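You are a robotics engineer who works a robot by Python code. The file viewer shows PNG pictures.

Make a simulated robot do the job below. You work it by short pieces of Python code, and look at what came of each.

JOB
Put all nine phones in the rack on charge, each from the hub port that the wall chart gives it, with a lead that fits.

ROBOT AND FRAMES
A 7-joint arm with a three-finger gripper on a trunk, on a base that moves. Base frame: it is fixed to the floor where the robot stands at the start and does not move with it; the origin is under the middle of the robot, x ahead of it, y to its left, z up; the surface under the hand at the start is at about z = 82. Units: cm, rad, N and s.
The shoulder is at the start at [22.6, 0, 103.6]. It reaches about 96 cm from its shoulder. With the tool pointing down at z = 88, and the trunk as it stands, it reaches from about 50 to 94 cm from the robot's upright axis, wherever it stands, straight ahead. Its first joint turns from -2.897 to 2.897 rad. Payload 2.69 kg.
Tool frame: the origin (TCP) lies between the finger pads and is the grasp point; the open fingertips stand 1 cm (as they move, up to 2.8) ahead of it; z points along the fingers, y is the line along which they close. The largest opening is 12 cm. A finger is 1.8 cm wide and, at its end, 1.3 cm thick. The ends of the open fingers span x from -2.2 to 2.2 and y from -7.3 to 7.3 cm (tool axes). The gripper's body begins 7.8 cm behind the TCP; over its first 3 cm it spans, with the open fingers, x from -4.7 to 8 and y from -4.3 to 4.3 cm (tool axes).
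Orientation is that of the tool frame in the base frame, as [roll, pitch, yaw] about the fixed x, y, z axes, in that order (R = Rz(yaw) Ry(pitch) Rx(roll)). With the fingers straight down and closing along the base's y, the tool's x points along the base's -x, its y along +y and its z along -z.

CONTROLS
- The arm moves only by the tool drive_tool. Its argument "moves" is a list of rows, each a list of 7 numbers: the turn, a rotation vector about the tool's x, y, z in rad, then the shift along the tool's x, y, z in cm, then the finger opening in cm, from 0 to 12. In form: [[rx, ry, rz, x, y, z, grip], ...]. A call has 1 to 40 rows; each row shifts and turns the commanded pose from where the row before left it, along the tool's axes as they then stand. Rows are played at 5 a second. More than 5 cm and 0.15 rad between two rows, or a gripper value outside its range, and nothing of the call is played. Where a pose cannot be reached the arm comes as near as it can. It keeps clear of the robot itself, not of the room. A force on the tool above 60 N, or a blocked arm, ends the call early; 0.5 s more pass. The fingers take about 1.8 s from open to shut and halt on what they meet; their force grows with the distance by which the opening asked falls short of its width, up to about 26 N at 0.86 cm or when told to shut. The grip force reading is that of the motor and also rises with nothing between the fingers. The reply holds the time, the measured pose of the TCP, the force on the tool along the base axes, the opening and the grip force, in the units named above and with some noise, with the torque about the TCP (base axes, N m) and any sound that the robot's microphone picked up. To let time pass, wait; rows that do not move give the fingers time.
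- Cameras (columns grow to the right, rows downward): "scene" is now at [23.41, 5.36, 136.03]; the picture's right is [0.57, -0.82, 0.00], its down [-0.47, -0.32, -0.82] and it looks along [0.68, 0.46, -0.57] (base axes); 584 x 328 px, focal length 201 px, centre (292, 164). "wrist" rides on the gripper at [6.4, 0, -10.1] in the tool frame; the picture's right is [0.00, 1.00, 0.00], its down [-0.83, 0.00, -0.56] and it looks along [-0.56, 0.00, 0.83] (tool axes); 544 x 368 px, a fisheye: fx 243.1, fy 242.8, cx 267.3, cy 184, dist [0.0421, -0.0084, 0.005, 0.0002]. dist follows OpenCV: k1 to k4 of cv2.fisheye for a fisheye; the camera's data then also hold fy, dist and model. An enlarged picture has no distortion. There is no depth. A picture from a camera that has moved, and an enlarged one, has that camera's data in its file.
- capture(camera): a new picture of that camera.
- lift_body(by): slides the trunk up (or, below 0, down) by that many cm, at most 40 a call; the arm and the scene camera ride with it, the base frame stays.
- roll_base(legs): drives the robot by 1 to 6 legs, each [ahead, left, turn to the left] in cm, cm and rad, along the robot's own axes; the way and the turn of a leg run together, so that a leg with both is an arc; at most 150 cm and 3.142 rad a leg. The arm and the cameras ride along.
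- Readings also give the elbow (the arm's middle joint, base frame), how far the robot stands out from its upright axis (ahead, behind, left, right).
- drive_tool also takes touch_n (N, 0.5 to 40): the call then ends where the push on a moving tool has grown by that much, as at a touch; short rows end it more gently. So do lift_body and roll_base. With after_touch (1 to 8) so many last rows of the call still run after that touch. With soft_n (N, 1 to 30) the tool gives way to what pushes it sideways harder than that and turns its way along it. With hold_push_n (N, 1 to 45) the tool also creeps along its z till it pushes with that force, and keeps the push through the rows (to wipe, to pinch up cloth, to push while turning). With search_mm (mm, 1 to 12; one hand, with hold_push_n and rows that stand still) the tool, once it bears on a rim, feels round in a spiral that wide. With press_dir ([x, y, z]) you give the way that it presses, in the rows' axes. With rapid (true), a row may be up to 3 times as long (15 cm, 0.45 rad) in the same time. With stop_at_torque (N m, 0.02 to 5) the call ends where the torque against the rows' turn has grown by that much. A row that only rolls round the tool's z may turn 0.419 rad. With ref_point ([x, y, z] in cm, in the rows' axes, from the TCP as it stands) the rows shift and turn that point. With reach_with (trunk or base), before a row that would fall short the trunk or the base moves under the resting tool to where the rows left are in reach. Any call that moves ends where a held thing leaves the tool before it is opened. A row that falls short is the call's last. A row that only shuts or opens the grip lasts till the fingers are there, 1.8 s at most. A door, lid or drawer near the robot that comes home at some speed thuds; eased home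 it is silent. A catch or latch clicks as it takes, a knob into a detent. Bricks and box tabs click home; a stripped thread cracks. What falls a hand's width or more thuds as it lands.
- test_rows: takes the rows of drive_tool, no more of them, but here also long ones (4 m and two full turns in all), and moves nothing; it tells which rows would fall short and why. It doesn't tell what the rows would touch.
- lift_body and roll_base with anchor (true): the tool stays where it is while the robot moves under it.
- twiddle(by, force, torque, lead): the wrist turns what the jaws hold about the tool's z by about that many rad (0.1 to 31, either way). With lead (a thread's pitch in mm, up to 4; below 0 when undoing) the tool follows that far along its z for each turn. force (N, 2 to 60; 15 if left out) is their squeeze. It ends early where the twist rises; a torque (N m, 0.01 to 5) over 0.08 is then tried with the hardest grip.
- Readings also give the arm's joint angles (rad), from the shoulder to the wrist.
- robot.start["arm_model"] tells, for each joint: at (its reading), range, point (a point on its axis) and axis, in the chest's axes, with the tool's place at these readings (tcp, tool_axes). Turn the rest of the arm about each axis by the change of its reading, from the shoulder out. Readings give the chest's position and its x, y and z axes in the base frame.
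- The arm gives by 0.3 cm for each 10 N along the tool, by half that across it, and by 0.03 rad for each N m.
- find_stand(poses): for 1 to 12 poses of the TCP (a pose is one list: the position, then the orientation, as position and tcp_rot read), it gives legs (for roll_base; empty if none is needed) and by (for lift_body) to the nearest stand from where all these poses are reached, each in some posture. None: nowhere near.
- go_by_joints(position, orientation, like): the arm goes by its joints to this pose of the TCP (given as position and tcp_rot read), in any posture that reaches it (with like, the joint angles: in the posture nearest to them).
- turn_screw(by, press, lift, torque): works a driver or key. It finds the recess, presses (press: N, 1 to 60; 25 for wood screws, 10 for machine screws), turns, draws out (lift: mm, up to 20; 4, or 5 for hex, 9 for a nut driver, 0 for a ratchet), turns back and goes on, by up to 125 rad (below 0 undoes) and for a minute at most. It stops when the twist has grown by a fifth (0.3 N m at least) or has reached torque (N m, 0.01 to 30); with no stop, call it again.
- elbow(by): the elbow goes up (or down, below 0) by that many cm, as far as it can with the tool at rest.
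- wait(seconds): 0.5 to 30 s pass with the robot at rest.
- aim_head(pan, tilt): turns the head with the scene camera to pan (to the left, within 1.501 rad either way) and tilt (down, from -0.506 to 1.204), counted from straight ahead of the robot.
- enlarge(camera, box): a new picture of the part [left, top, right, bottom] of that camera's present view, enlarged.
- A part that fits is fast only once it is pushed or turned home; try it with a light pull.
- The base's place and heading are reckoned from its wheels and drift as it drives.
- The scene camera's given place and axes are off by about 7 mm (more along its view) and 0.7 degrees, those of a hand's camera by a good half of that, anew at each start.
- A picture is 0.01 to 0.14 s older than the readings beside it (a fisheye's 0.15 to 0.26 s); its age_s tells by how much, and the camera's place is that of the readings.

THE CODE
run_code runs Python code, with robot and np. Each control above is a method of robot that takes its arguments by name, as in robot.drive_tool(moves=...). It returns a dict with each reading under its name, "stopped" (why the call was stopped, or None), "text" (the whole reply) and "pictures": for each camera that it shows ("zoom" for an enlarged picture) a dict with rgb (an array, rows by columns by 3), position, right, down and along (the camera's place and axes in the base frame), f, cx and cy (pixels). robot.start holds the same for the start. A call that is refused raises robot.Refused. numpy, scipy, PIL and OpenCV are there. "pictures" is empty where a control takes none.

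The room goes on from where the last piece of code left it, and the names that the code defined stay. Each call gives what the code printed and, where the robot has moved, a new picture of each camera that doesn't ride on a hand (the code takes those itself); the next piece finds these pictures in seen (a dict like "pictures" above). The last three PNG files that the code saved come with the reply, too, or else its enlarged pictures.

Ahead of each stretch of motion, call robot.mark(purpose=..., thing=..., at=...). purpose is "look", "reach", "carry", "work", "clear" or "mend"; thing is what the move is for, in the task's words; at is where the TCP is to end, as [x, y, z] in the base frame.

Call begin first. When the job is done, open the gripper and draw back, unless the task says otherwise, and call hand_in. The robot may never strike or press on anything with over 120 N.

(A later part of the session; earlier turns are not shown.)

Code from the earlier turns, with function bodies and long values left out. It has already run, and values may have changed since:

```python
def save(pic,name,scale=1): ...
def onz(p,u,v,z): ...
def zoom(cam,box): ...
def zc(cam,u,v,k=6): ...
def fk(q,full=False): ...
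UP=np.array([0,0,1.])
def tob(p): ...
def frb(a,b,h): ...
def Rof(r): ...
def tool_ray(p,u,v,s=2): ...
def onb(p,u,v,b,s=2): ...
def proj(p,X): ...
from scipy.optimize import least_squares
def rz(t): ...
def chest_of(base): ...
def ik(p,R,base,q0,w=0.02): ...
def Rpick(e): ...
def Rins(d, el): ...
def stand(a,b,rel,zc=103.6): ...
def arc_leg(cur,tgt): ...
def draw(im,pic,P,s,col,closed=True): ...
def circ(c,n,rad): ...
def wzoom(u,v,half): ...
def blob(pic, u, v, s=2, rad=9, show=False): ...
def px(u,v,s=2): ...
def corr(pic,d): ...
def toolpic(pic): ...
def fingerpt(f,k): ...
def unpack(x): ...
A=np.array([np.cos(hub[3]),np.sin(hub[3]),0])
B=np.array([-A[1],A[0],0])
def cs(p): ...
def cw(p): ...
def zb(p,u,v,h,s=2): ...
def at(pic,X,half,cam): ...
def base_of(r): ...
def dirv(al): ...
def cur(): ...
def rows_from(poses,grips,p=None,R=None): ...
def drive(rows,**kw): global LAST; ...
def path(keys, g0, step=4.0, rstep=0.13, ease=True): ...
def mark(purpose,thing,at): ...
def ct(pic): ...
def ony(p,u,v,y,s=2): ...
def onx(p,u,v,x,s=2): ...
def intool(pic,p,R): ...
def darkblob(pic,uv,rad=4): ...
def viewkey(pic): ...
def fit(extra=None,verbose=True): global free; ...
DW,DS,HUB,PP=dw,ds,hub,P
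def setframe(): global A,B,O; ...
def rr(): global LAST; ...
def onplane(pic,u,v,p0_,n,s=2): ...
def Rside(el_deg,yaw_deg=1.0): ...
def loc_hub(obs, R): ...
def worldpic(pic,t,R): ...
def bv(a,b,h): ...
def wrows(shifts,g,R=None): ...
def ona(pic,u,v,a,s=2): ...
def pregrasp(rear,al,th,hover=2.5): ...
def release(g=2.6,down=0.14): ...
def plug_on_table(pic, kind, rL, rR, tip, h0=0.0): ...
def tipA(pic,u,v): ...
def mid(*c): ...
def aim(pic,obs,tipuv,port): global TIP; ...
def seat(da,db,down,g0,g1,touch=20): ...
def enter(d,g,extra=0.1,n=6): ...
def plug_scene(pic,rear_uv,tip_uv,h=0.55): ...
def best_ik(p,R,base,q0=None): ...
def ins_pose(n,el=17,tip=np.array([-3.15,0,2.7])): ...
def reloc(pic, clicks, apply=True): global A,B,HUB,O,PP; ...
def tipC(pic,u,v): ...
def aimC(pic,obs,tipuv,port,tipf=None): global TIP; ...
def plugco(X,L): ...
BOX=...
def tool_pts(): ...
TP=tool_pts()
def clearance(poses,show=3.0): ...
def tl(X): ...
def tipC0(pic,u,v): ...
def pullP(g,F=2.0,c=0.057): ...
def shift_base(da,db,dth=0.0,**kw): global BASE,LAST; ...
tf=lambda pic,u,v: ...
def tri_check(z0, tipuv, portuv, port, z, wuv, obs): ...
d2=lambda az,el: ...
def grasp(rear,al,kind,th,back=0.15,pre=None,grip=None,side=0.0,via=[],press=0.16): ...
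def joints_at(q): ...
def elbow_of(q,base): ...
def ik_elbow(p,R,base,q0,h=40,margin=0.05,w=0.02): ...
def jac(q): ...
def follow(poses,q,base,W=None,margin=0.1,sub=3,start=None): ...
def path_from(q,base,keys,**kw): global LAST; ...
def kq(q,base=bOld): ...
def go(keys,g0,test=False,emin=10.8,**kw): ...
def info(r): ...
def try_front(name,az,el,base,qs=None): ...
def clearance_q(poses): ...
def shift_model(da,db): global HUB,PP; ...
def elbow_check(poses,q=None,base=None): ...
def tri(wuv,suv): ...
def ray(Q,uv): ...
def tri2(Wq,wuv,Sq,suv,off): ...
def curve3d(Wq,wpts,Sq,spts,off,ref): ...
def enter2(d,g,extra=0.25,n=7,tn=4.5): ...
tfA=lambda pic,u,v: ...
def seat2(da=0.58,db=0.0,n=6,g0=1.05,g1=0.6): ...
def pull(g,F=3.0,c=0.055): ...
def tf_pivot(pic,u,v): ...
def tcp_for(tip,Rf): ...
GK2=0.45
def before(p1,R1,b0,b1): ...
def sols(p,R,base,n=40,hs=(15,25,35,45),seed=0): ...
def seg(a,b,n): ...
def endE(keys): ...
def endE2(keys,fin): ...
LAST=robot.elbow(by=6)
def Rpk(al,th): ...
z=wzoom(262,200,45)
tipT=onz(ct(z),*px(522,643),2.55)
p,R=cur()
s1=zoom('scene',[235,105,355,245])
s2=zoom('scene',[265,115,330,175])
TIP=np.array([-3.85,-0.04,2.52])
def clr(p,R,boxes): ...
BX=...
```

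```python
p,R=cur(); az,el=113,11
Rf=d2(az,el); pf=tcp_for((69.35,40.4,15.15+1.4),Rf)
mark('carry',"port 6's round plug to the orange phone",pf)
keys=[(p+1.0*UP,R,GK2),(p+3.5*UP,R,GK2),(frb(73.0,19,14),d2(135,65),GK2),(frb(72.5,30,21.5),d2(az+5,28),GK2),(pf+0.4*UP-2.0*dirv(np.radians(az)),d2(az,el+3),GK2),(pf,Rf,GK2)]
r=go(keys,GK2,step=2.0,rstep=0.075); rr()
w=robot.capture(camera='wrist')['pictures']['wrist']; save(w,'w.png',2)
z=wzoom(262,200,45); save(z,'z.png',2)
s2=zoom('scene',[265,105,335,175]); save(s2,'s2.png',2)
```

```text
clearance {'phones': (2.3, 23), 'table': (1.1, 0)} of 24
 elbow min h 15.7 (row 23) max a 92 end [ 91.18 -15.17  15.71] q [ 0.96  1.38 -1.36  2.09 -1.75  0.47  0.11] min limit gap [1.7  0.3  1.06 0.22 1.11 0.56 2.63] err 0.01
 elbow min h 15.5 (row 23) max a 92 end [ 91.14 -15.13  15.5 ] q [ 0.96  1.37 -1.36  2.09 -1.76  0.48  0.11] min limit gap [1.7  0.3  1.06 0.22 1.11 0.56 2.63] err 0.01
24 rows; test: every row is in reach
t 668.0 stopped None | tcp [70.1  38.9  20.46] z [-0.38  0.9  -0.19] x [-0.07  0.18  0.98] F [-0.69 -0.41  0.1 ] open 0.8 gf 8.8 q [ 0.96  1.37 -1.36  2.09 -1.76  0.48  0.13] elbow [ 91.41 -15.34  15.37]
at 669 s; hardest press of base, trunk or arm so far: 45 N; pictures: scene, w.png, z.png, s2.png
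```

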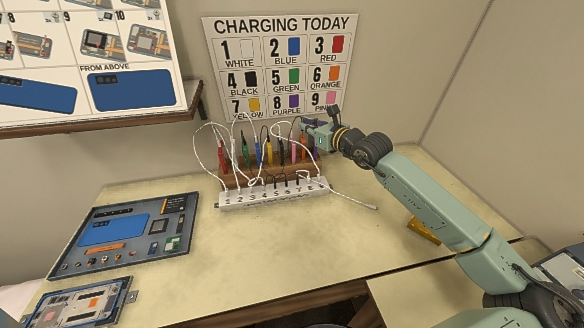

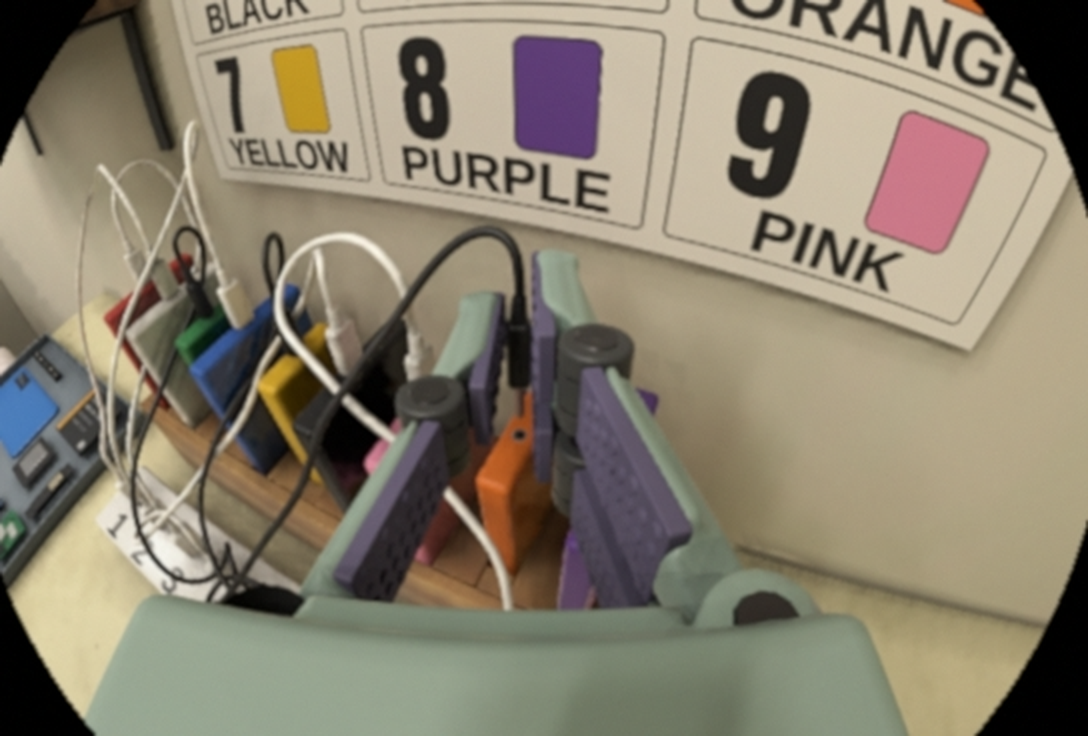

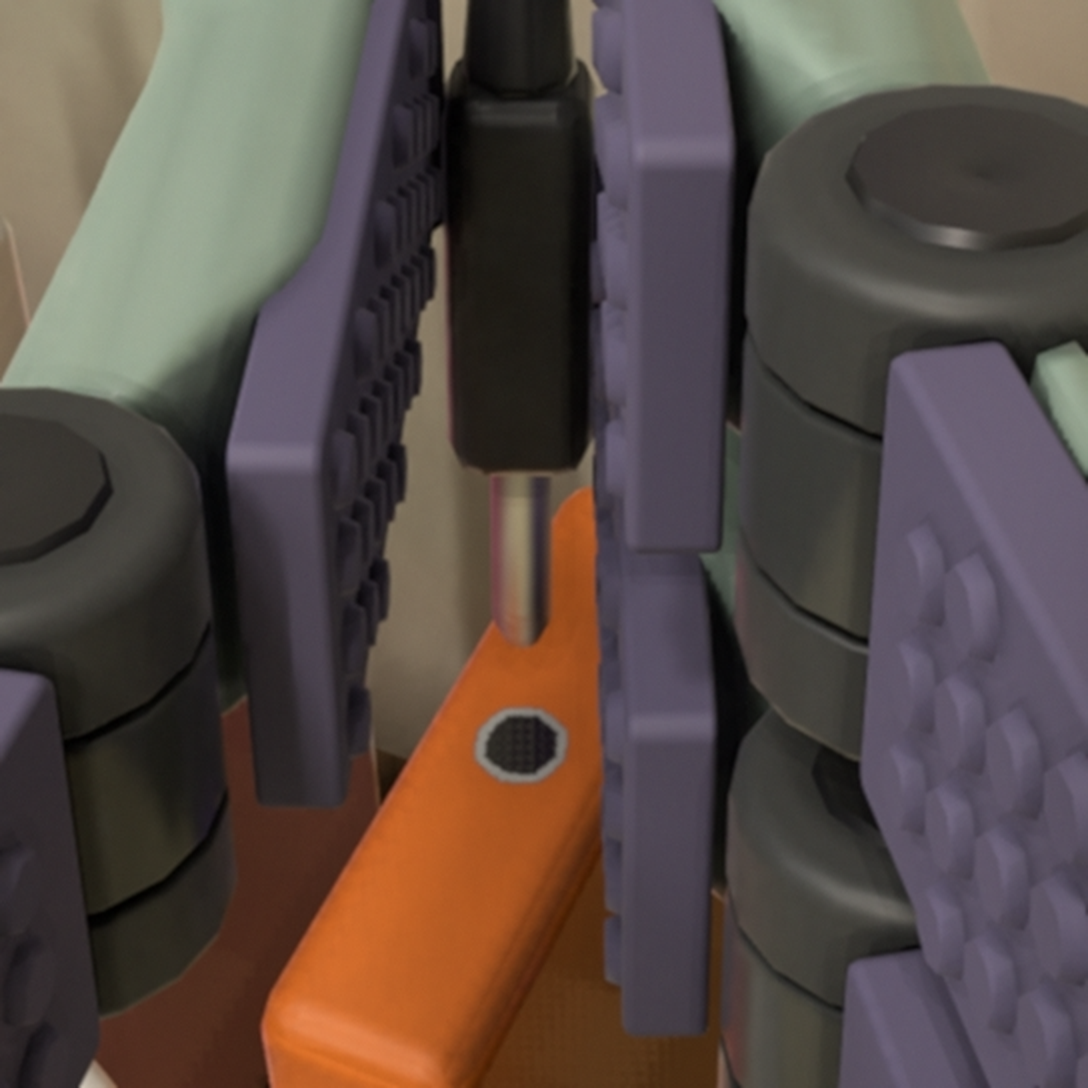

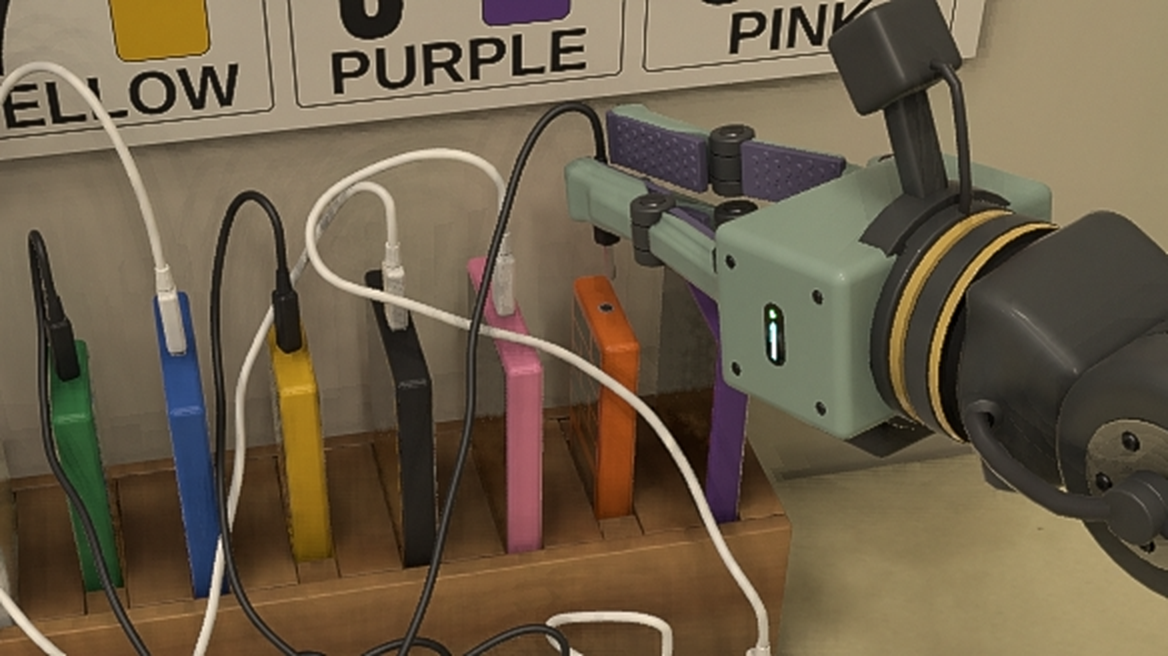

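```python
uv=proj(cs(robot.capture(camera='scene')['pictures']['scene']),PP['orange']); print(uv)
s3=zoom('scene',[uv[0]-9,uv[1]-13,uv[0]+9,uv[1]+5]); save(s3,'s3.png',2)
z=wzoom(262,212,20); save(z,'z.png',2)
print(s3['rgb'].shape)
```

```text
[302.24 137.71]
(328, 584, 3)
at 669 s; hardest press of base, trunk or arm so far: 45 N; pictures: s3.png, z.png
```

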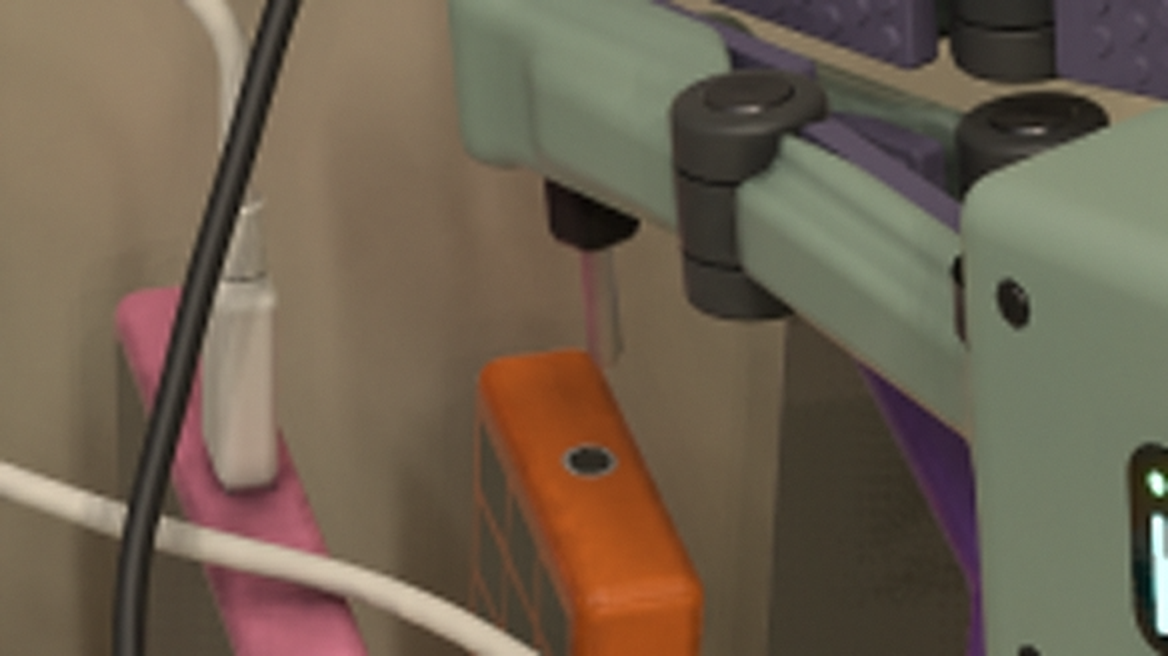

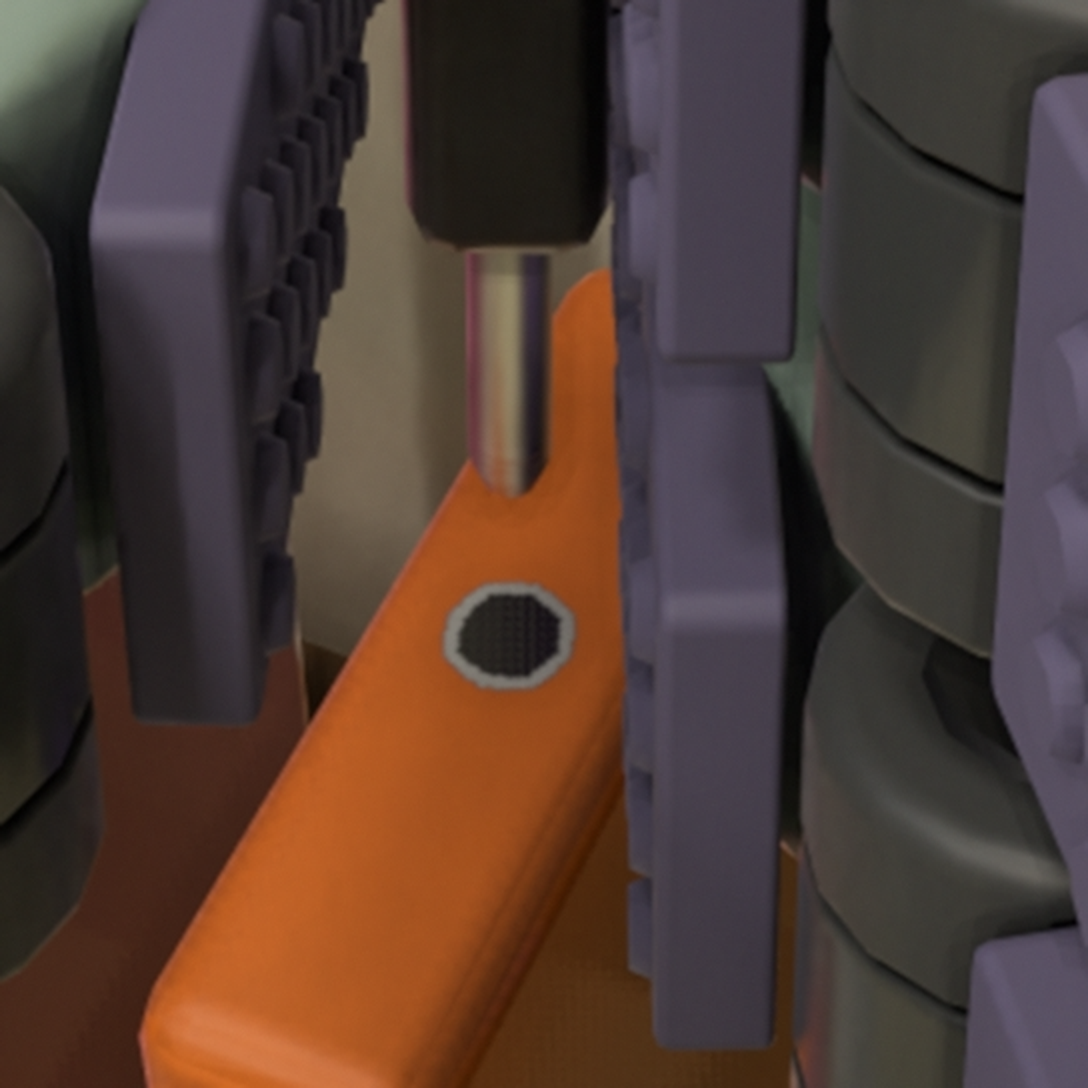

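```python
def offs(z,wt,ws,s,st,ss):
    p,R=cur(); Wq=worldpic(z,p,R); Sq=cs(s); T=p+R@TIP
    ow=px(*wt)-proj(Wq,T); os_=px(*st)-proj(Sq,T)
    f=lambda X:np.r_[(proj(Sq,X)+os_-px(*ss))/Sq['f']*np.linalg.norm(X-Sq['position']),(proj(Wq,X)+ow-px(*ws))/Wq['f']*np.linalg.norm(X-Wq['position'])]
    so=least_squares(f,T); d=so.x-T; print('tip',tob(T),'offset a,b,h',np.c_[A,B,UP].T@d,'res',so.fun,'ow',ow,'os',os_); return np.c_[A,B,UP].T@d
d=offs(z,(510,490),(510,635),s3,(607,364),(590,460))
```

```text
tip [69.41 40.43 16.21] offset a,b,h [-0.1   0.16 -1.27] res [-0.01 -0.01  0.    0.01] ow [  1.03 -11.14] os [ 6.17 -2.38]
at 669 s; hardest press of base, trunk or arm so far: 45 N; pictures: none, as the robot has not moved
```

```python
p,R=cur(); mark('work','plug the round lead into the orange phone',p+bv(-0.1,0.16,-2.6))
r=drive(wrows([(-0.06,0.1,-0.45),(-0.04,0.06,-0.3),(0,0,-0.17),(0,0,0)],GK2)); rr()
s3=zoom('scene',[uv[0]-9,uv[1]-13,uv[0]+9,uv[1]+5]); save(s3,'s3.png',2)
z=wzoom(262,212,20); save(z,'z.png',2)
```

```text
t 669.4 stopped None | tcp [70.03 38.99 19.76] z [-0.38  0.9  -0.2 ] x [-0.07  0.18  0.98] F [ 1.01 -0.32  0.8 ] open 0.8 gf 8.6 q [ 0.96  1.36 -1.38  2.09 -1.78  0.47  0.12] elbow [ 91.12 -14.63  15.11]
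at 670 s; hardest press of base, trunk or arm so far: 45 N; pictures: scene, s3.png, z.png
```

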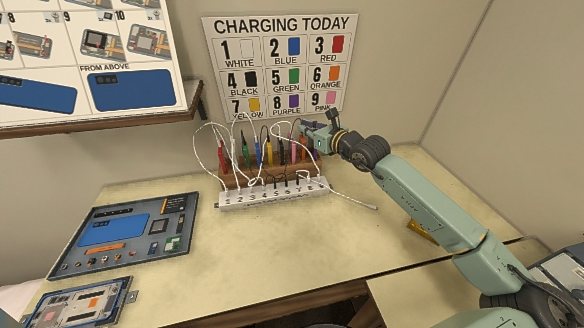

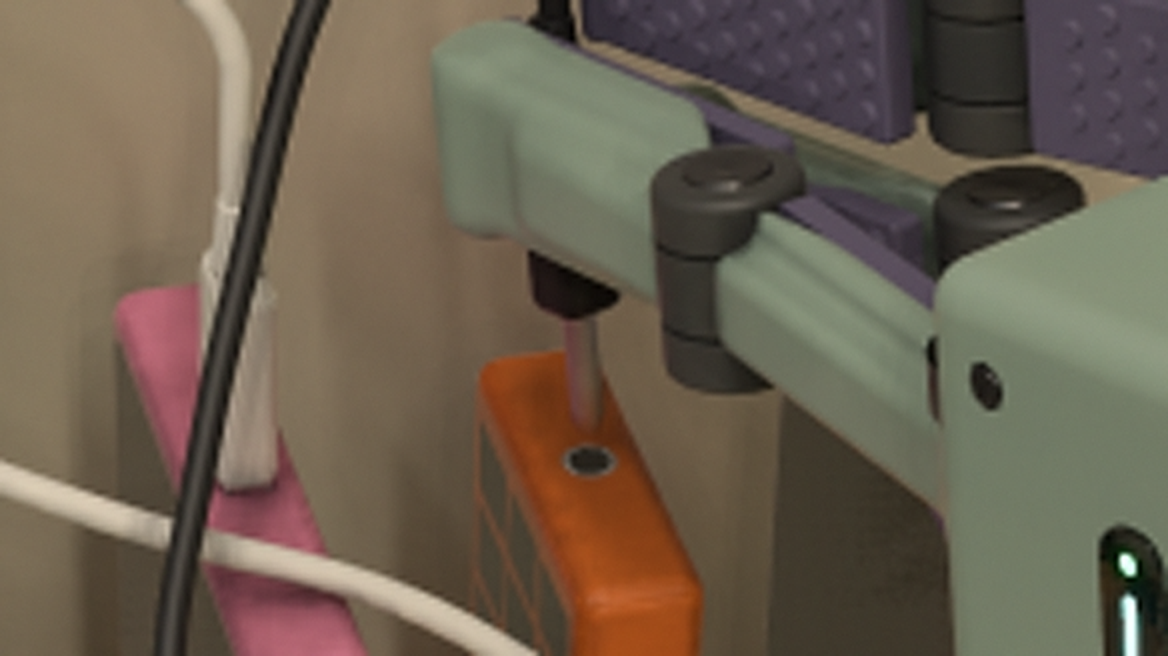

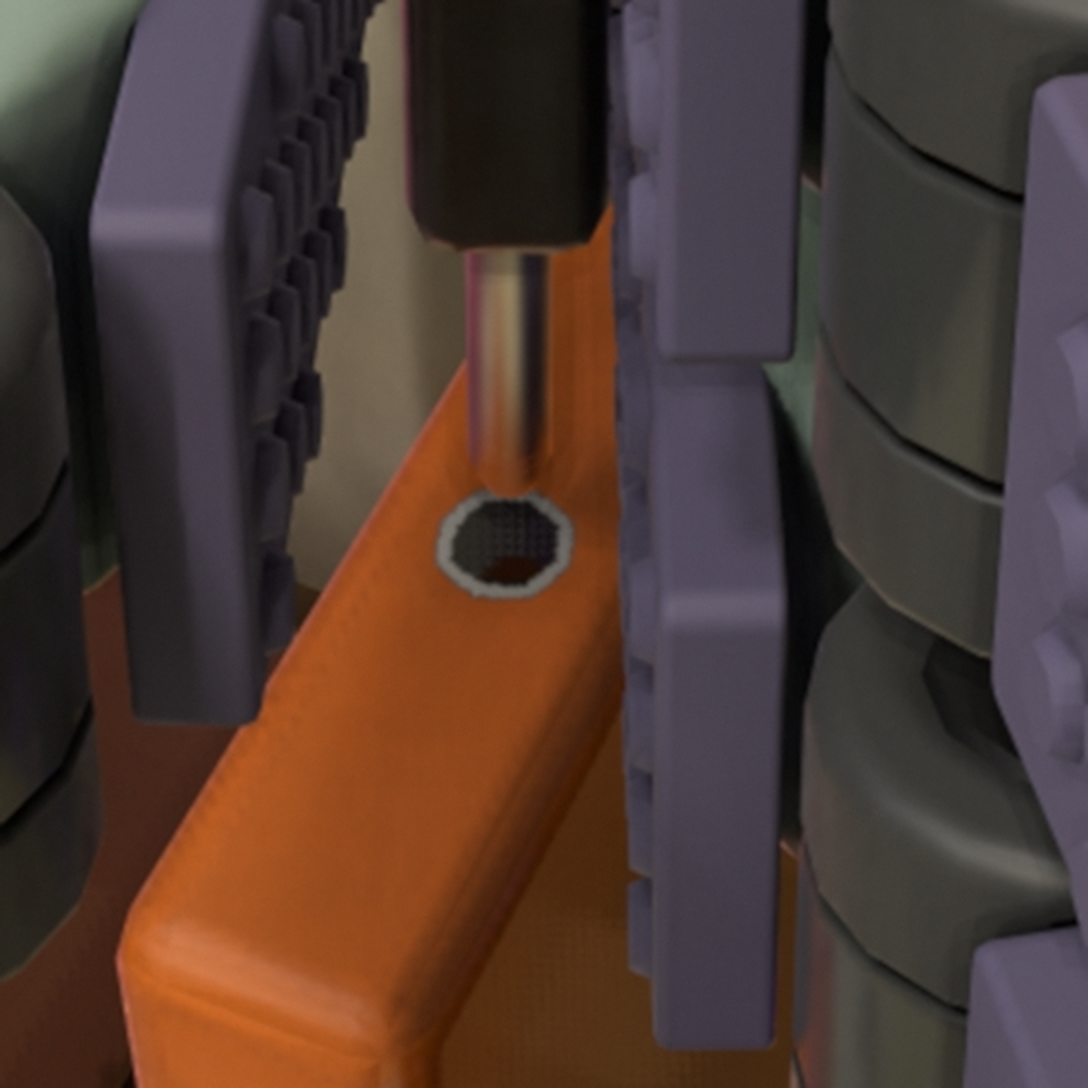

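```python
d=offs(z,(510,488),(506,543),s3,(588,430),(590,460))
d=offs(z,(510,480),(506,543),s3,(588,426),(590,460))
```

```text
tip [69.3  40.55 15.5 ] offset a,b,h [ 0.01 -0.06 -0.32] res [-0.01 -0.01  0.01  0.02] ow [  1.03 -12.14] os [4.49 4.55]
tip [69.3  40.55 15.5 ] offset a,b,h [ 0.01 -0.06 -0.37] res [-0.01 -0.01  0.01  0.02] ow [  1.03 -16.14] os [4.49 2.55]
at 670 s; hardest press of base, trunk or arm so far: 45 N; pictures: none, as the robot has not moved
```

```python
r=drive(wrows([(0.01,-0.06,-0.18),(0,0,-0.17),(0,0,-0.15),(0,0,-0.15),(0,0,-0.15),(0,0,0)],GK2),touch_n=4.0); rr()
s3=zoom('scene',[uv[0]-9,uv[1]-13,uv[0]+9,uv[1]+5]); save(s3,'s3.png',2)
z=wzoom(262,200,32); save(z,'z.png',2)
```

```text
t 671.5 stopped None | tcp [69.91 38.88 18.96] z [-0.38  0.9  -0.19] x [-0.07  0.18  0.98] F [0.05 0.5  3.8 ] open 0.8 gf 8.7 q [ 0.97  1.34 -1.39  2.1  -1.79  0.46  0.11] elbow [ 91.14 -15.38  14.56]
at 672 s; hardest press of base, trunk or arm so far: 45 N; pictures: scene, s3.png, z.png
```

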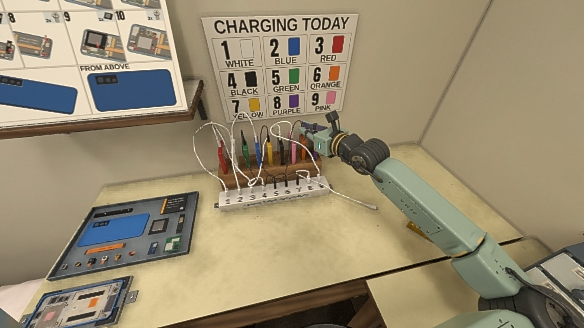

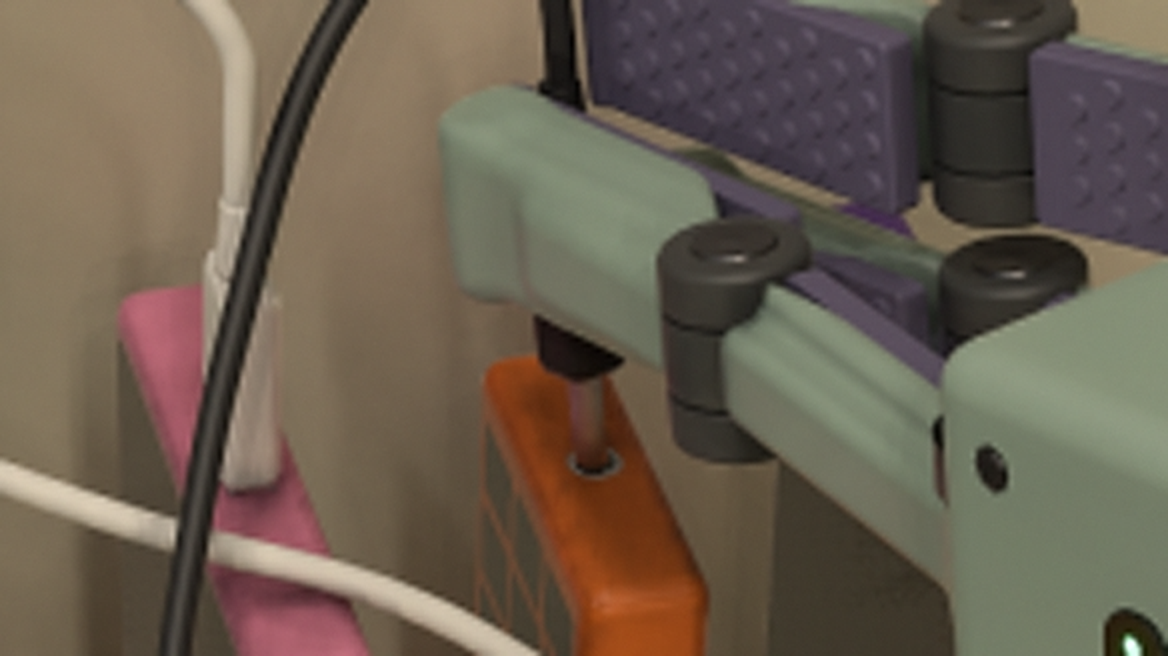

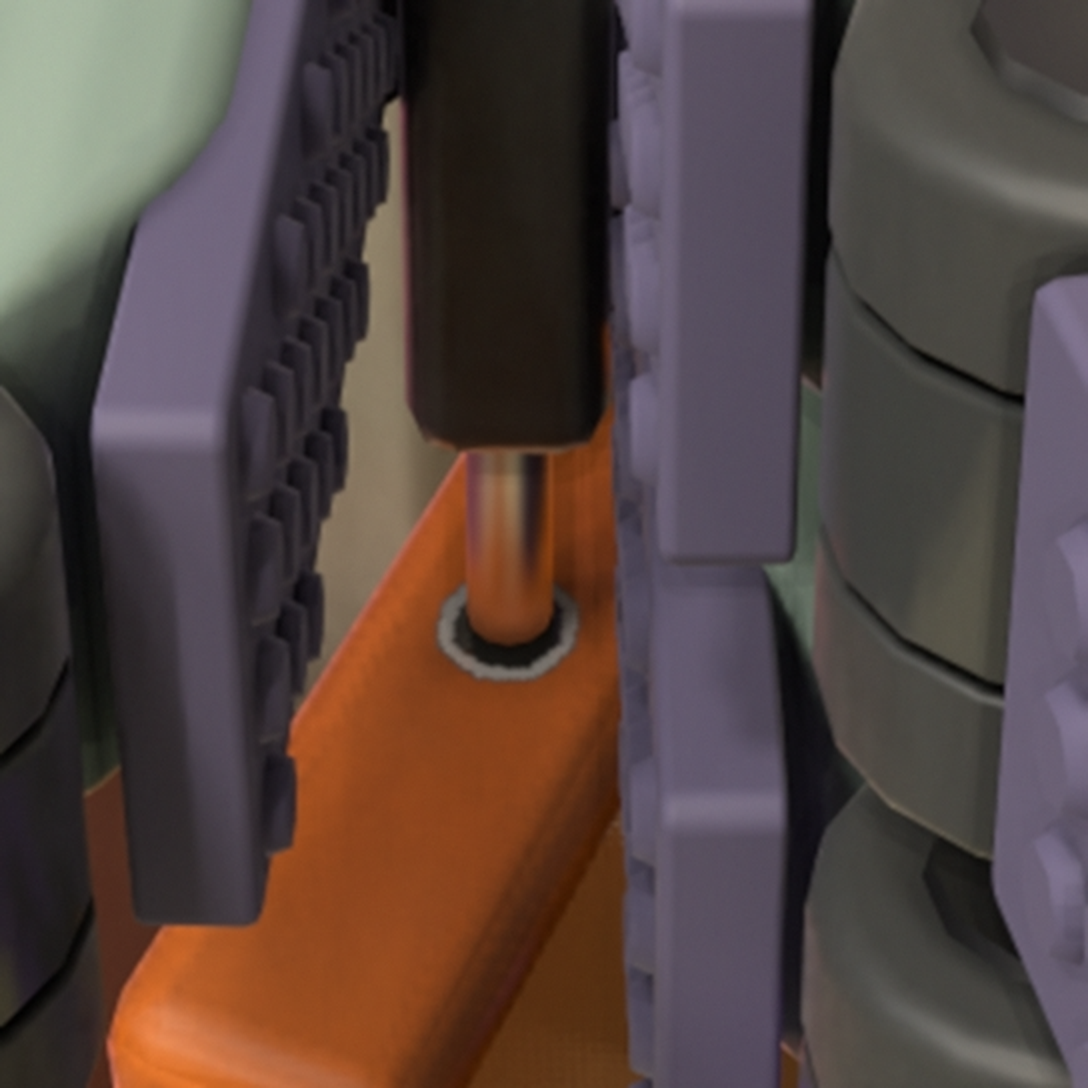

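```python
e=-np.array([np.cos(np.radians(113)),np.sin(np.radians(113))])
rows=wrows([(*(e*0.14),-0.07)]*4+[(0,0,0)],GK2)
r=drive(rows,touch_n=8.0); rr()
s3=zoom('scene',[uv[0]-9,uv[1]-13,uv[0]+9,uv[1]+5]); save(s3,'s3.png',2)
z=wzoom(262,200,32); save(z,'z.png',2)
```

```text
t 673.3 stopped None | tcp [70.34 38.45 18.68] z [-0.38  0.9  -0.19] x [-0.08  0.17  0.98] F [-0.89  0.51  2.  ] open 0.8 gf 8.5 q [ 0.99  1.33 -1.4   2.11 -1.79  0.46  0.1 ] elbow [ 90.95 -15.66  14.02]
at 674 s; hardest press of base, trunk or arm so far: 45 N; pictures: scene, s3.png, z.png
```

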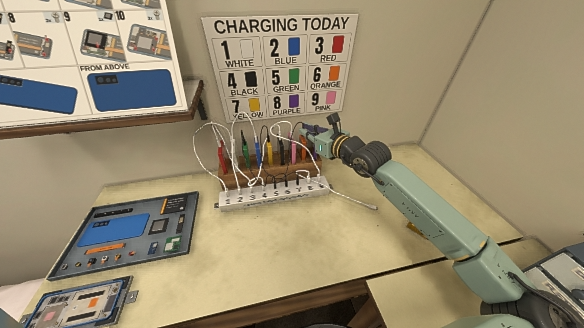

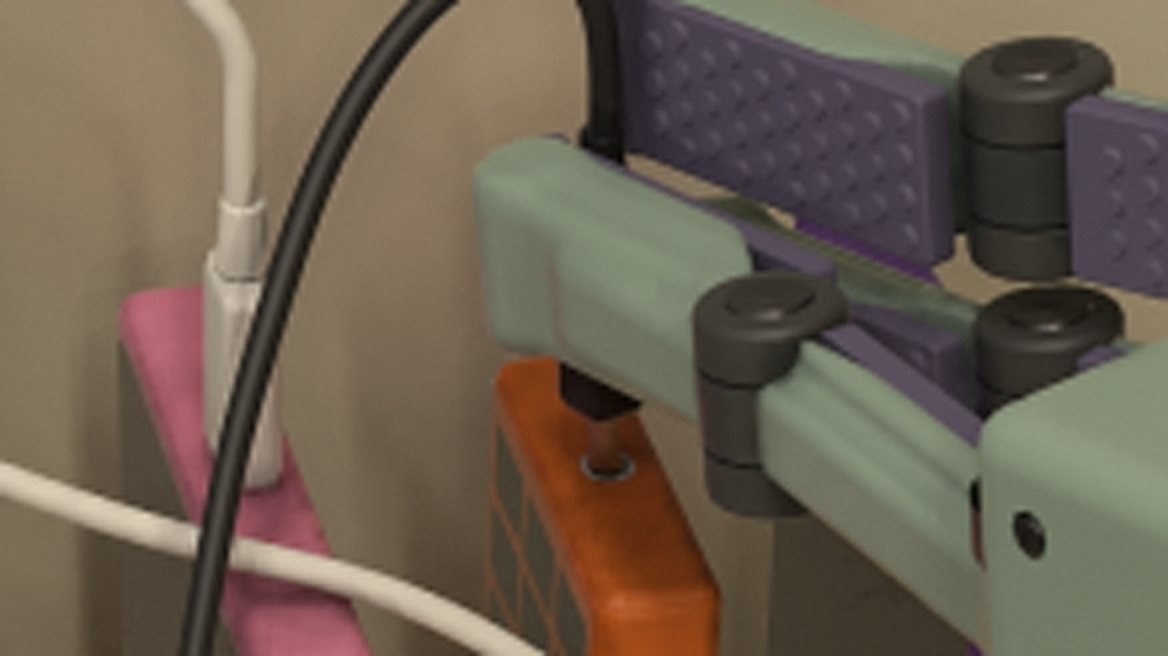

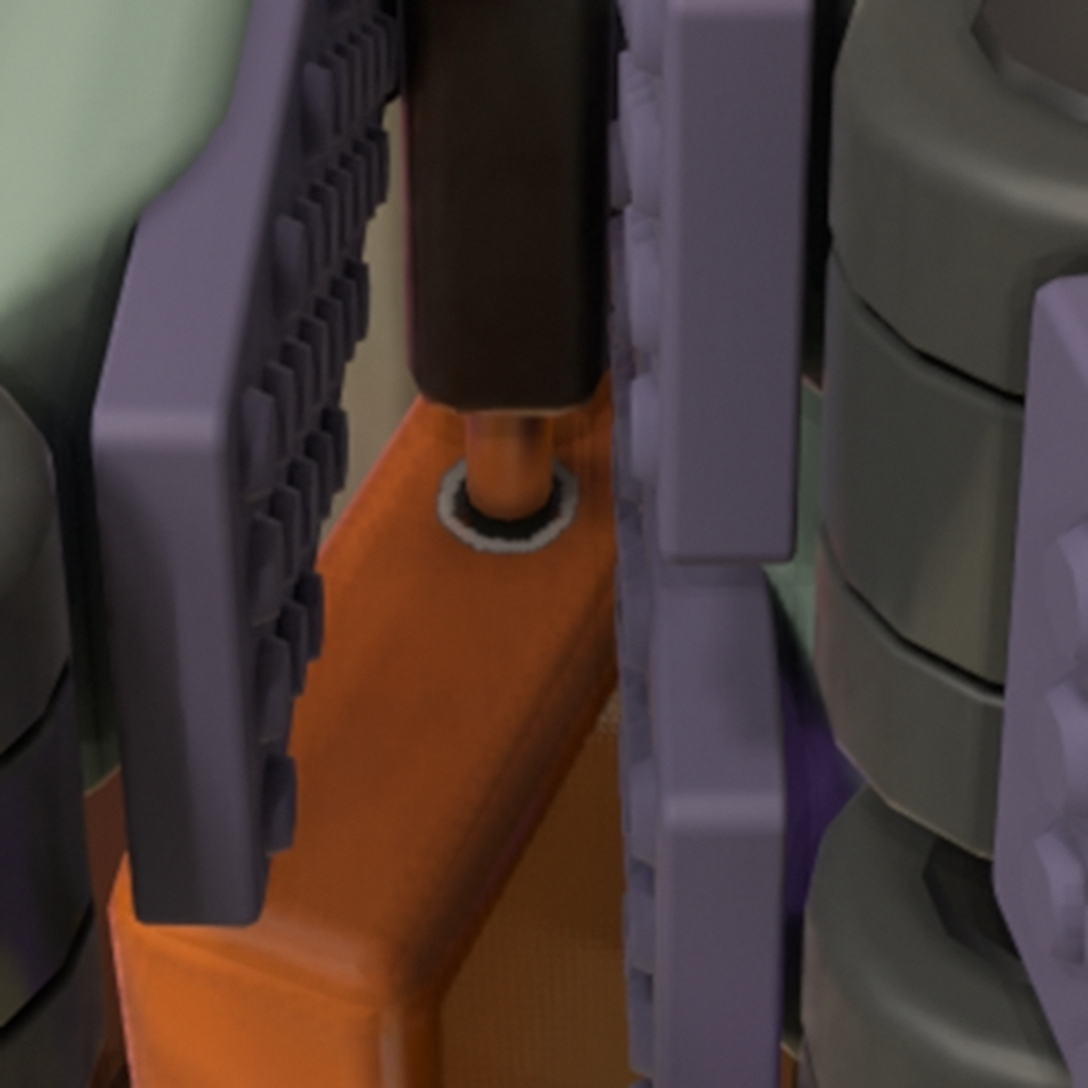

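```python
r=drive(wrows([(0,0,-0.15)]*7+[(0,0,0)],GK2),touch_n=9.0); rr(); info(LAST)
s3=zoom('scene',[uv[0]-9,uv[1]-13,uv[0]+9,uv[1]+5]); save(s3,'s3.png',2)
z=wzoom(262,200,32); save(z,'z.png',2)
```

```text
t 675.5 stopped None | tcp [70.29 38.4  17.8 ] z [-0.38  0.91 -0.18] x [-0.08  0.17  0.98] F [-0.75 -0.69  7.3 ] open 0.8 gf 8.5 q [ 0.99  1.32 -1.42  2.11 -1.8   0.45  0.08] elbow [ 90.98 -15.89  13.43]
t 676.0 stopped None | tcp [70.29 38.4  17.79] z [-0.38  0.9  -0.19] x [-0.08  0.17  0.98] F [ 0.24 -0.79  6.5 ] open 0.8 gf 8.2 q [ 0.99  1.32 -1.42  2.11 -1.8   0.45  0.08] elbow [ 91.04 -15.91  13.34]
    ['mean force: [-0.49, -0.03, 6.32]']
at 676 s; hardest press of base, trunk or arm so far: 45 N; pictures: scene, s3.png, z.png
```

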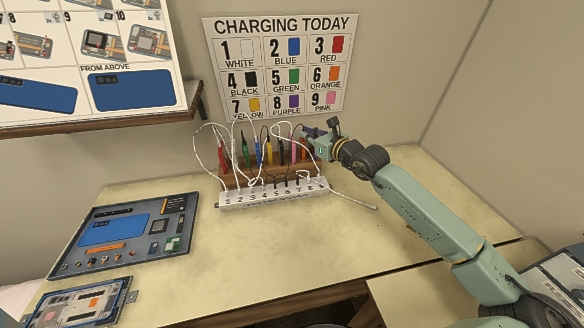

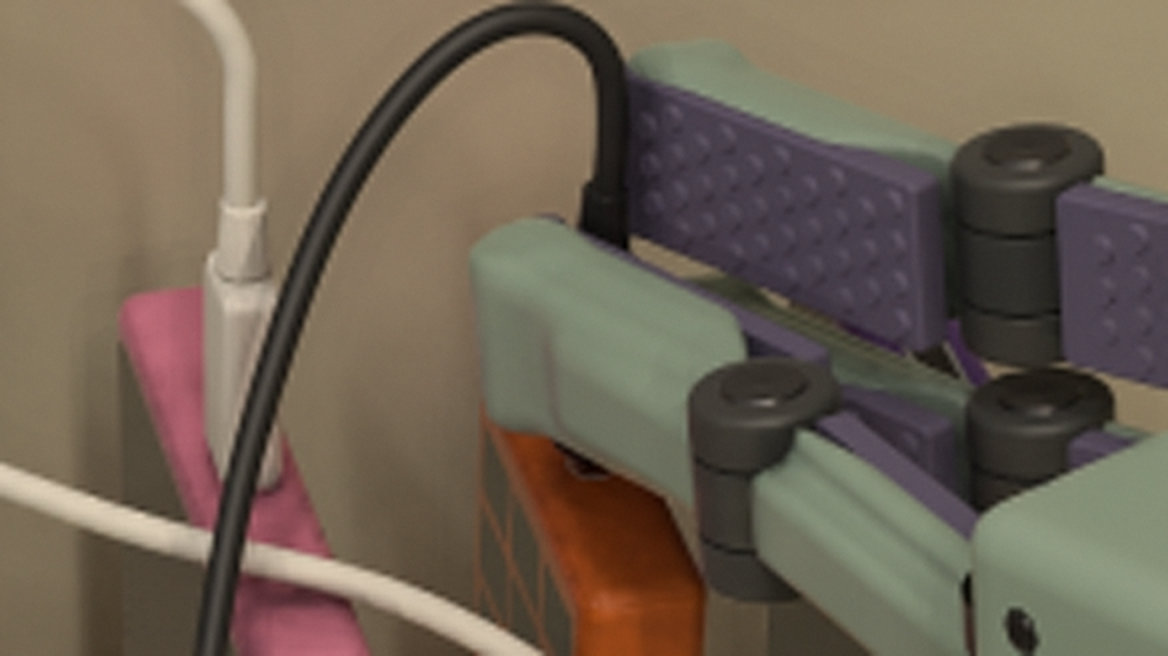

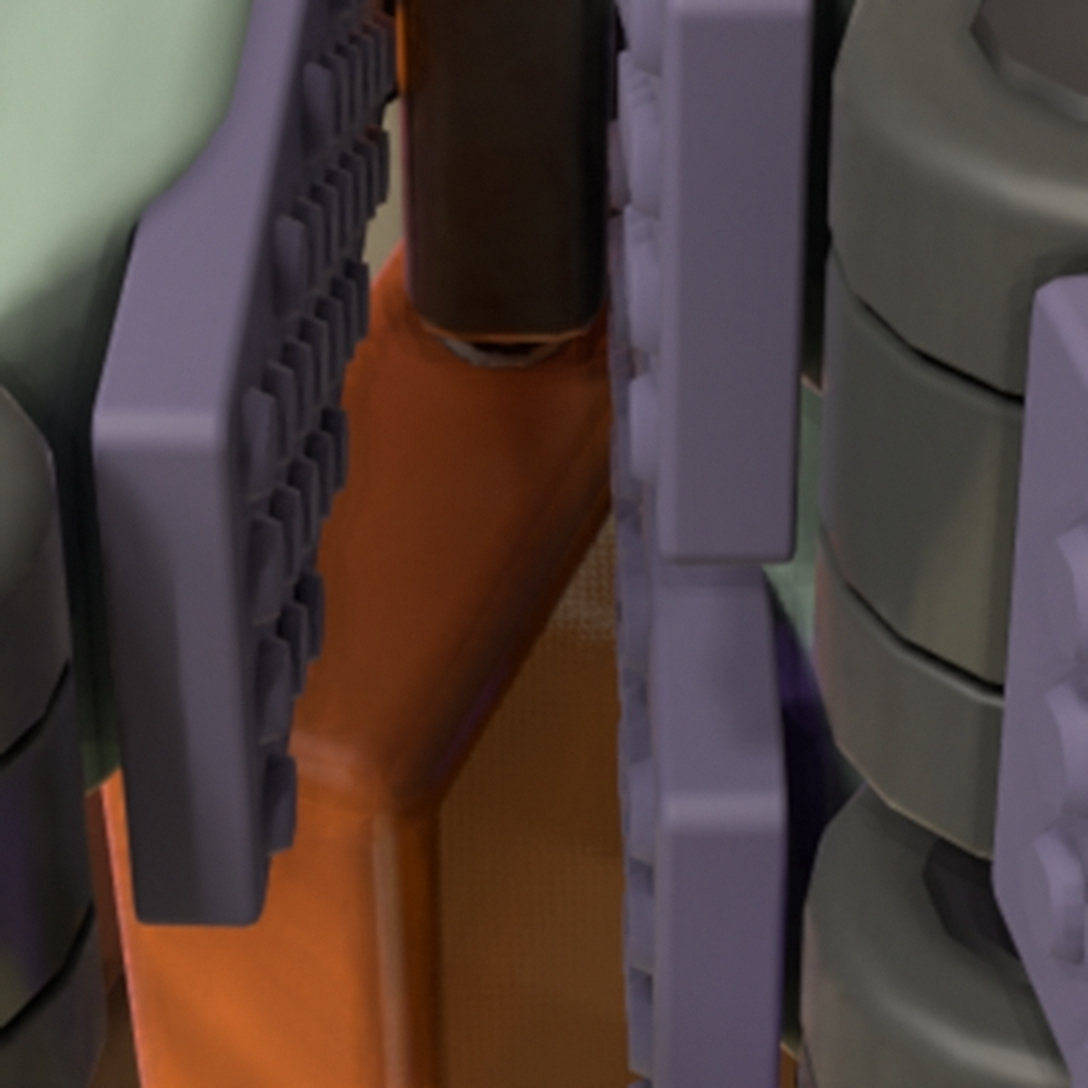

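```python
z=wzoom(262,200,45); save(z,'z.png',2)
z2=wzoom(262,170,45); save(z2,'z2.png',2)
print(LAST['text'])
```

```text
time: 676.0
position: [92.64, 61.67, 99.9]
tcp_rot: [3.12, -1.383, 1.451]
wrist_force: [-0.2, -0.8, 6.5]
mean force: [-0.49, -0.03, 6.32]
torque: [0.13, 0.01, 0.05]
opening: 0.8
grip_force: 8.2
joint angles: [0.993, 1.318, -1.415, 2.11, -1.803, 0.449, 0.084]
elbow: [82.42, 4.43, 95.45]
trunk travel left (down, up): [-61.6, -0.3]
robot x, y, heading: [30.47, 12.98, 0.389]
stands out: [78.8, 30.6, 30.6, 34.8]
chest position: [42.02, 17.62, 103.99]
chest axes: [[0.9255, 0.3787, 0.0007], [-0.3787, 0.9255, 0.0002], [-0.0005, -0.0004, 1.0]]
head pan, tilt: [0.421, 0.723]
hardest press of base, trunk or arm so far: 45 N
stops so far: 1
at 676 s; hardest press of base, trunk or arm so far: 45 N; pictures: z.png, z2.png
```

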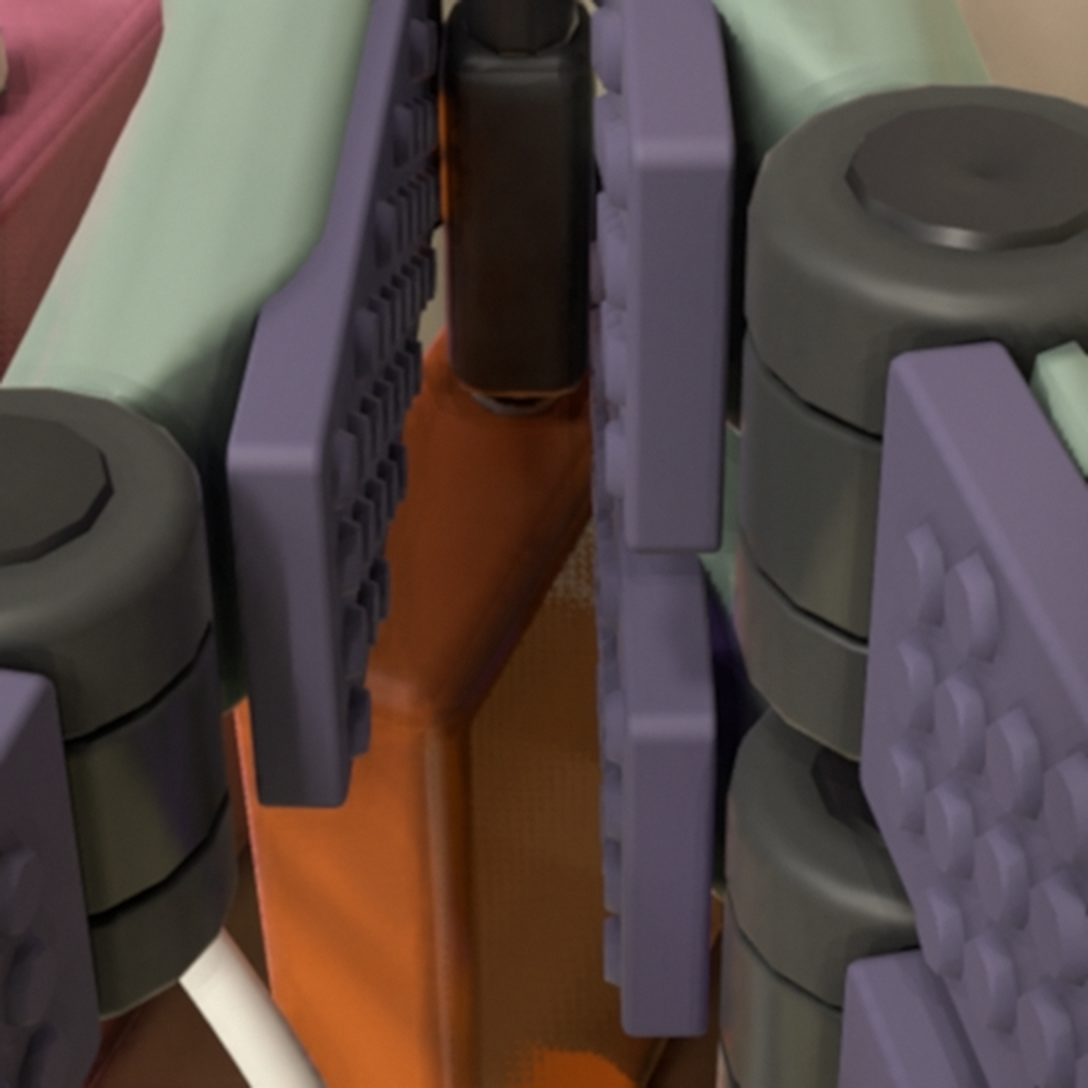

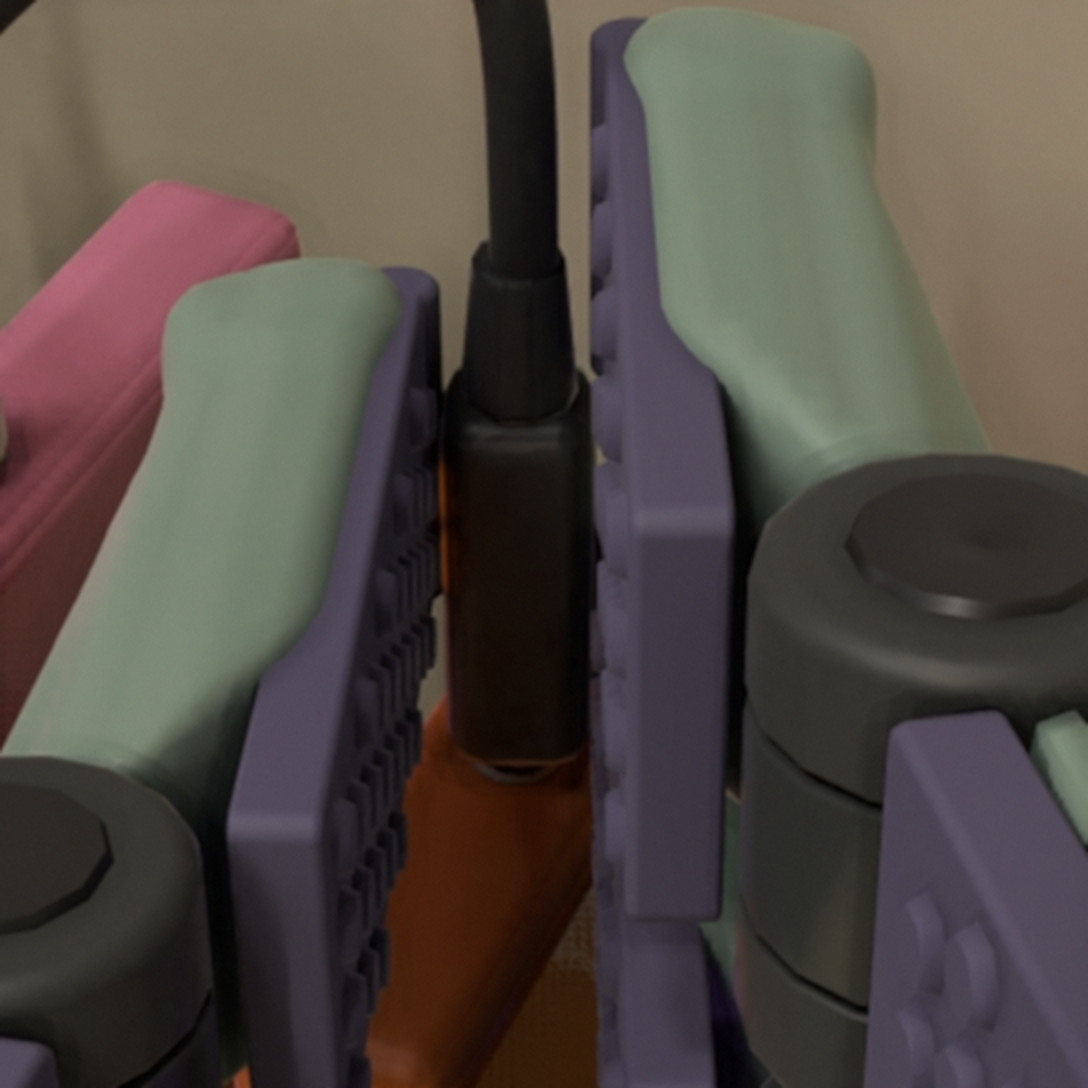

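```python
p,R=cur(); mark('mend',"port 6's round plug, slid in the fingers",p+bv(-0.08,0.18,0.5))
f=-e*0.2
rows=wrows([(0,0,0.18),(0,0,0.18)],GK2)+wrows([(0,0,0)],1.25)+wrows([(f[0]/2,f[1]/2,0.25),(f[0]/2,f[1]/2,0.25),(0,0,0)],1.25)
r=drive(rows); rr()
z2=wzoom(262,180,45); save(z2,'z2.png',2)
s3=zoom('scene',[uv[0]-9,uv[1]-13,uv[0]+9,uv[1]+5]); save(s3,'s3.png',2)
```

```text
t 677.6 stopped None | tcp [70.25 38.78 18.32] z [-0.38  0.9  -0.19] x [-0.07  0.18  0.98] F [ 0.69 -0.75 -0.2 ] open 1.26 gf 0.1 q [ 0.98  1.33 -1.4   2.1  -1.79  0.46  0.1 ] elbow [ 90.89 -15.71  13.87]
at 678 s; hardest press of base, trunk or arm so far: 45 N; pictures: scene, z2.png, s3.png
```

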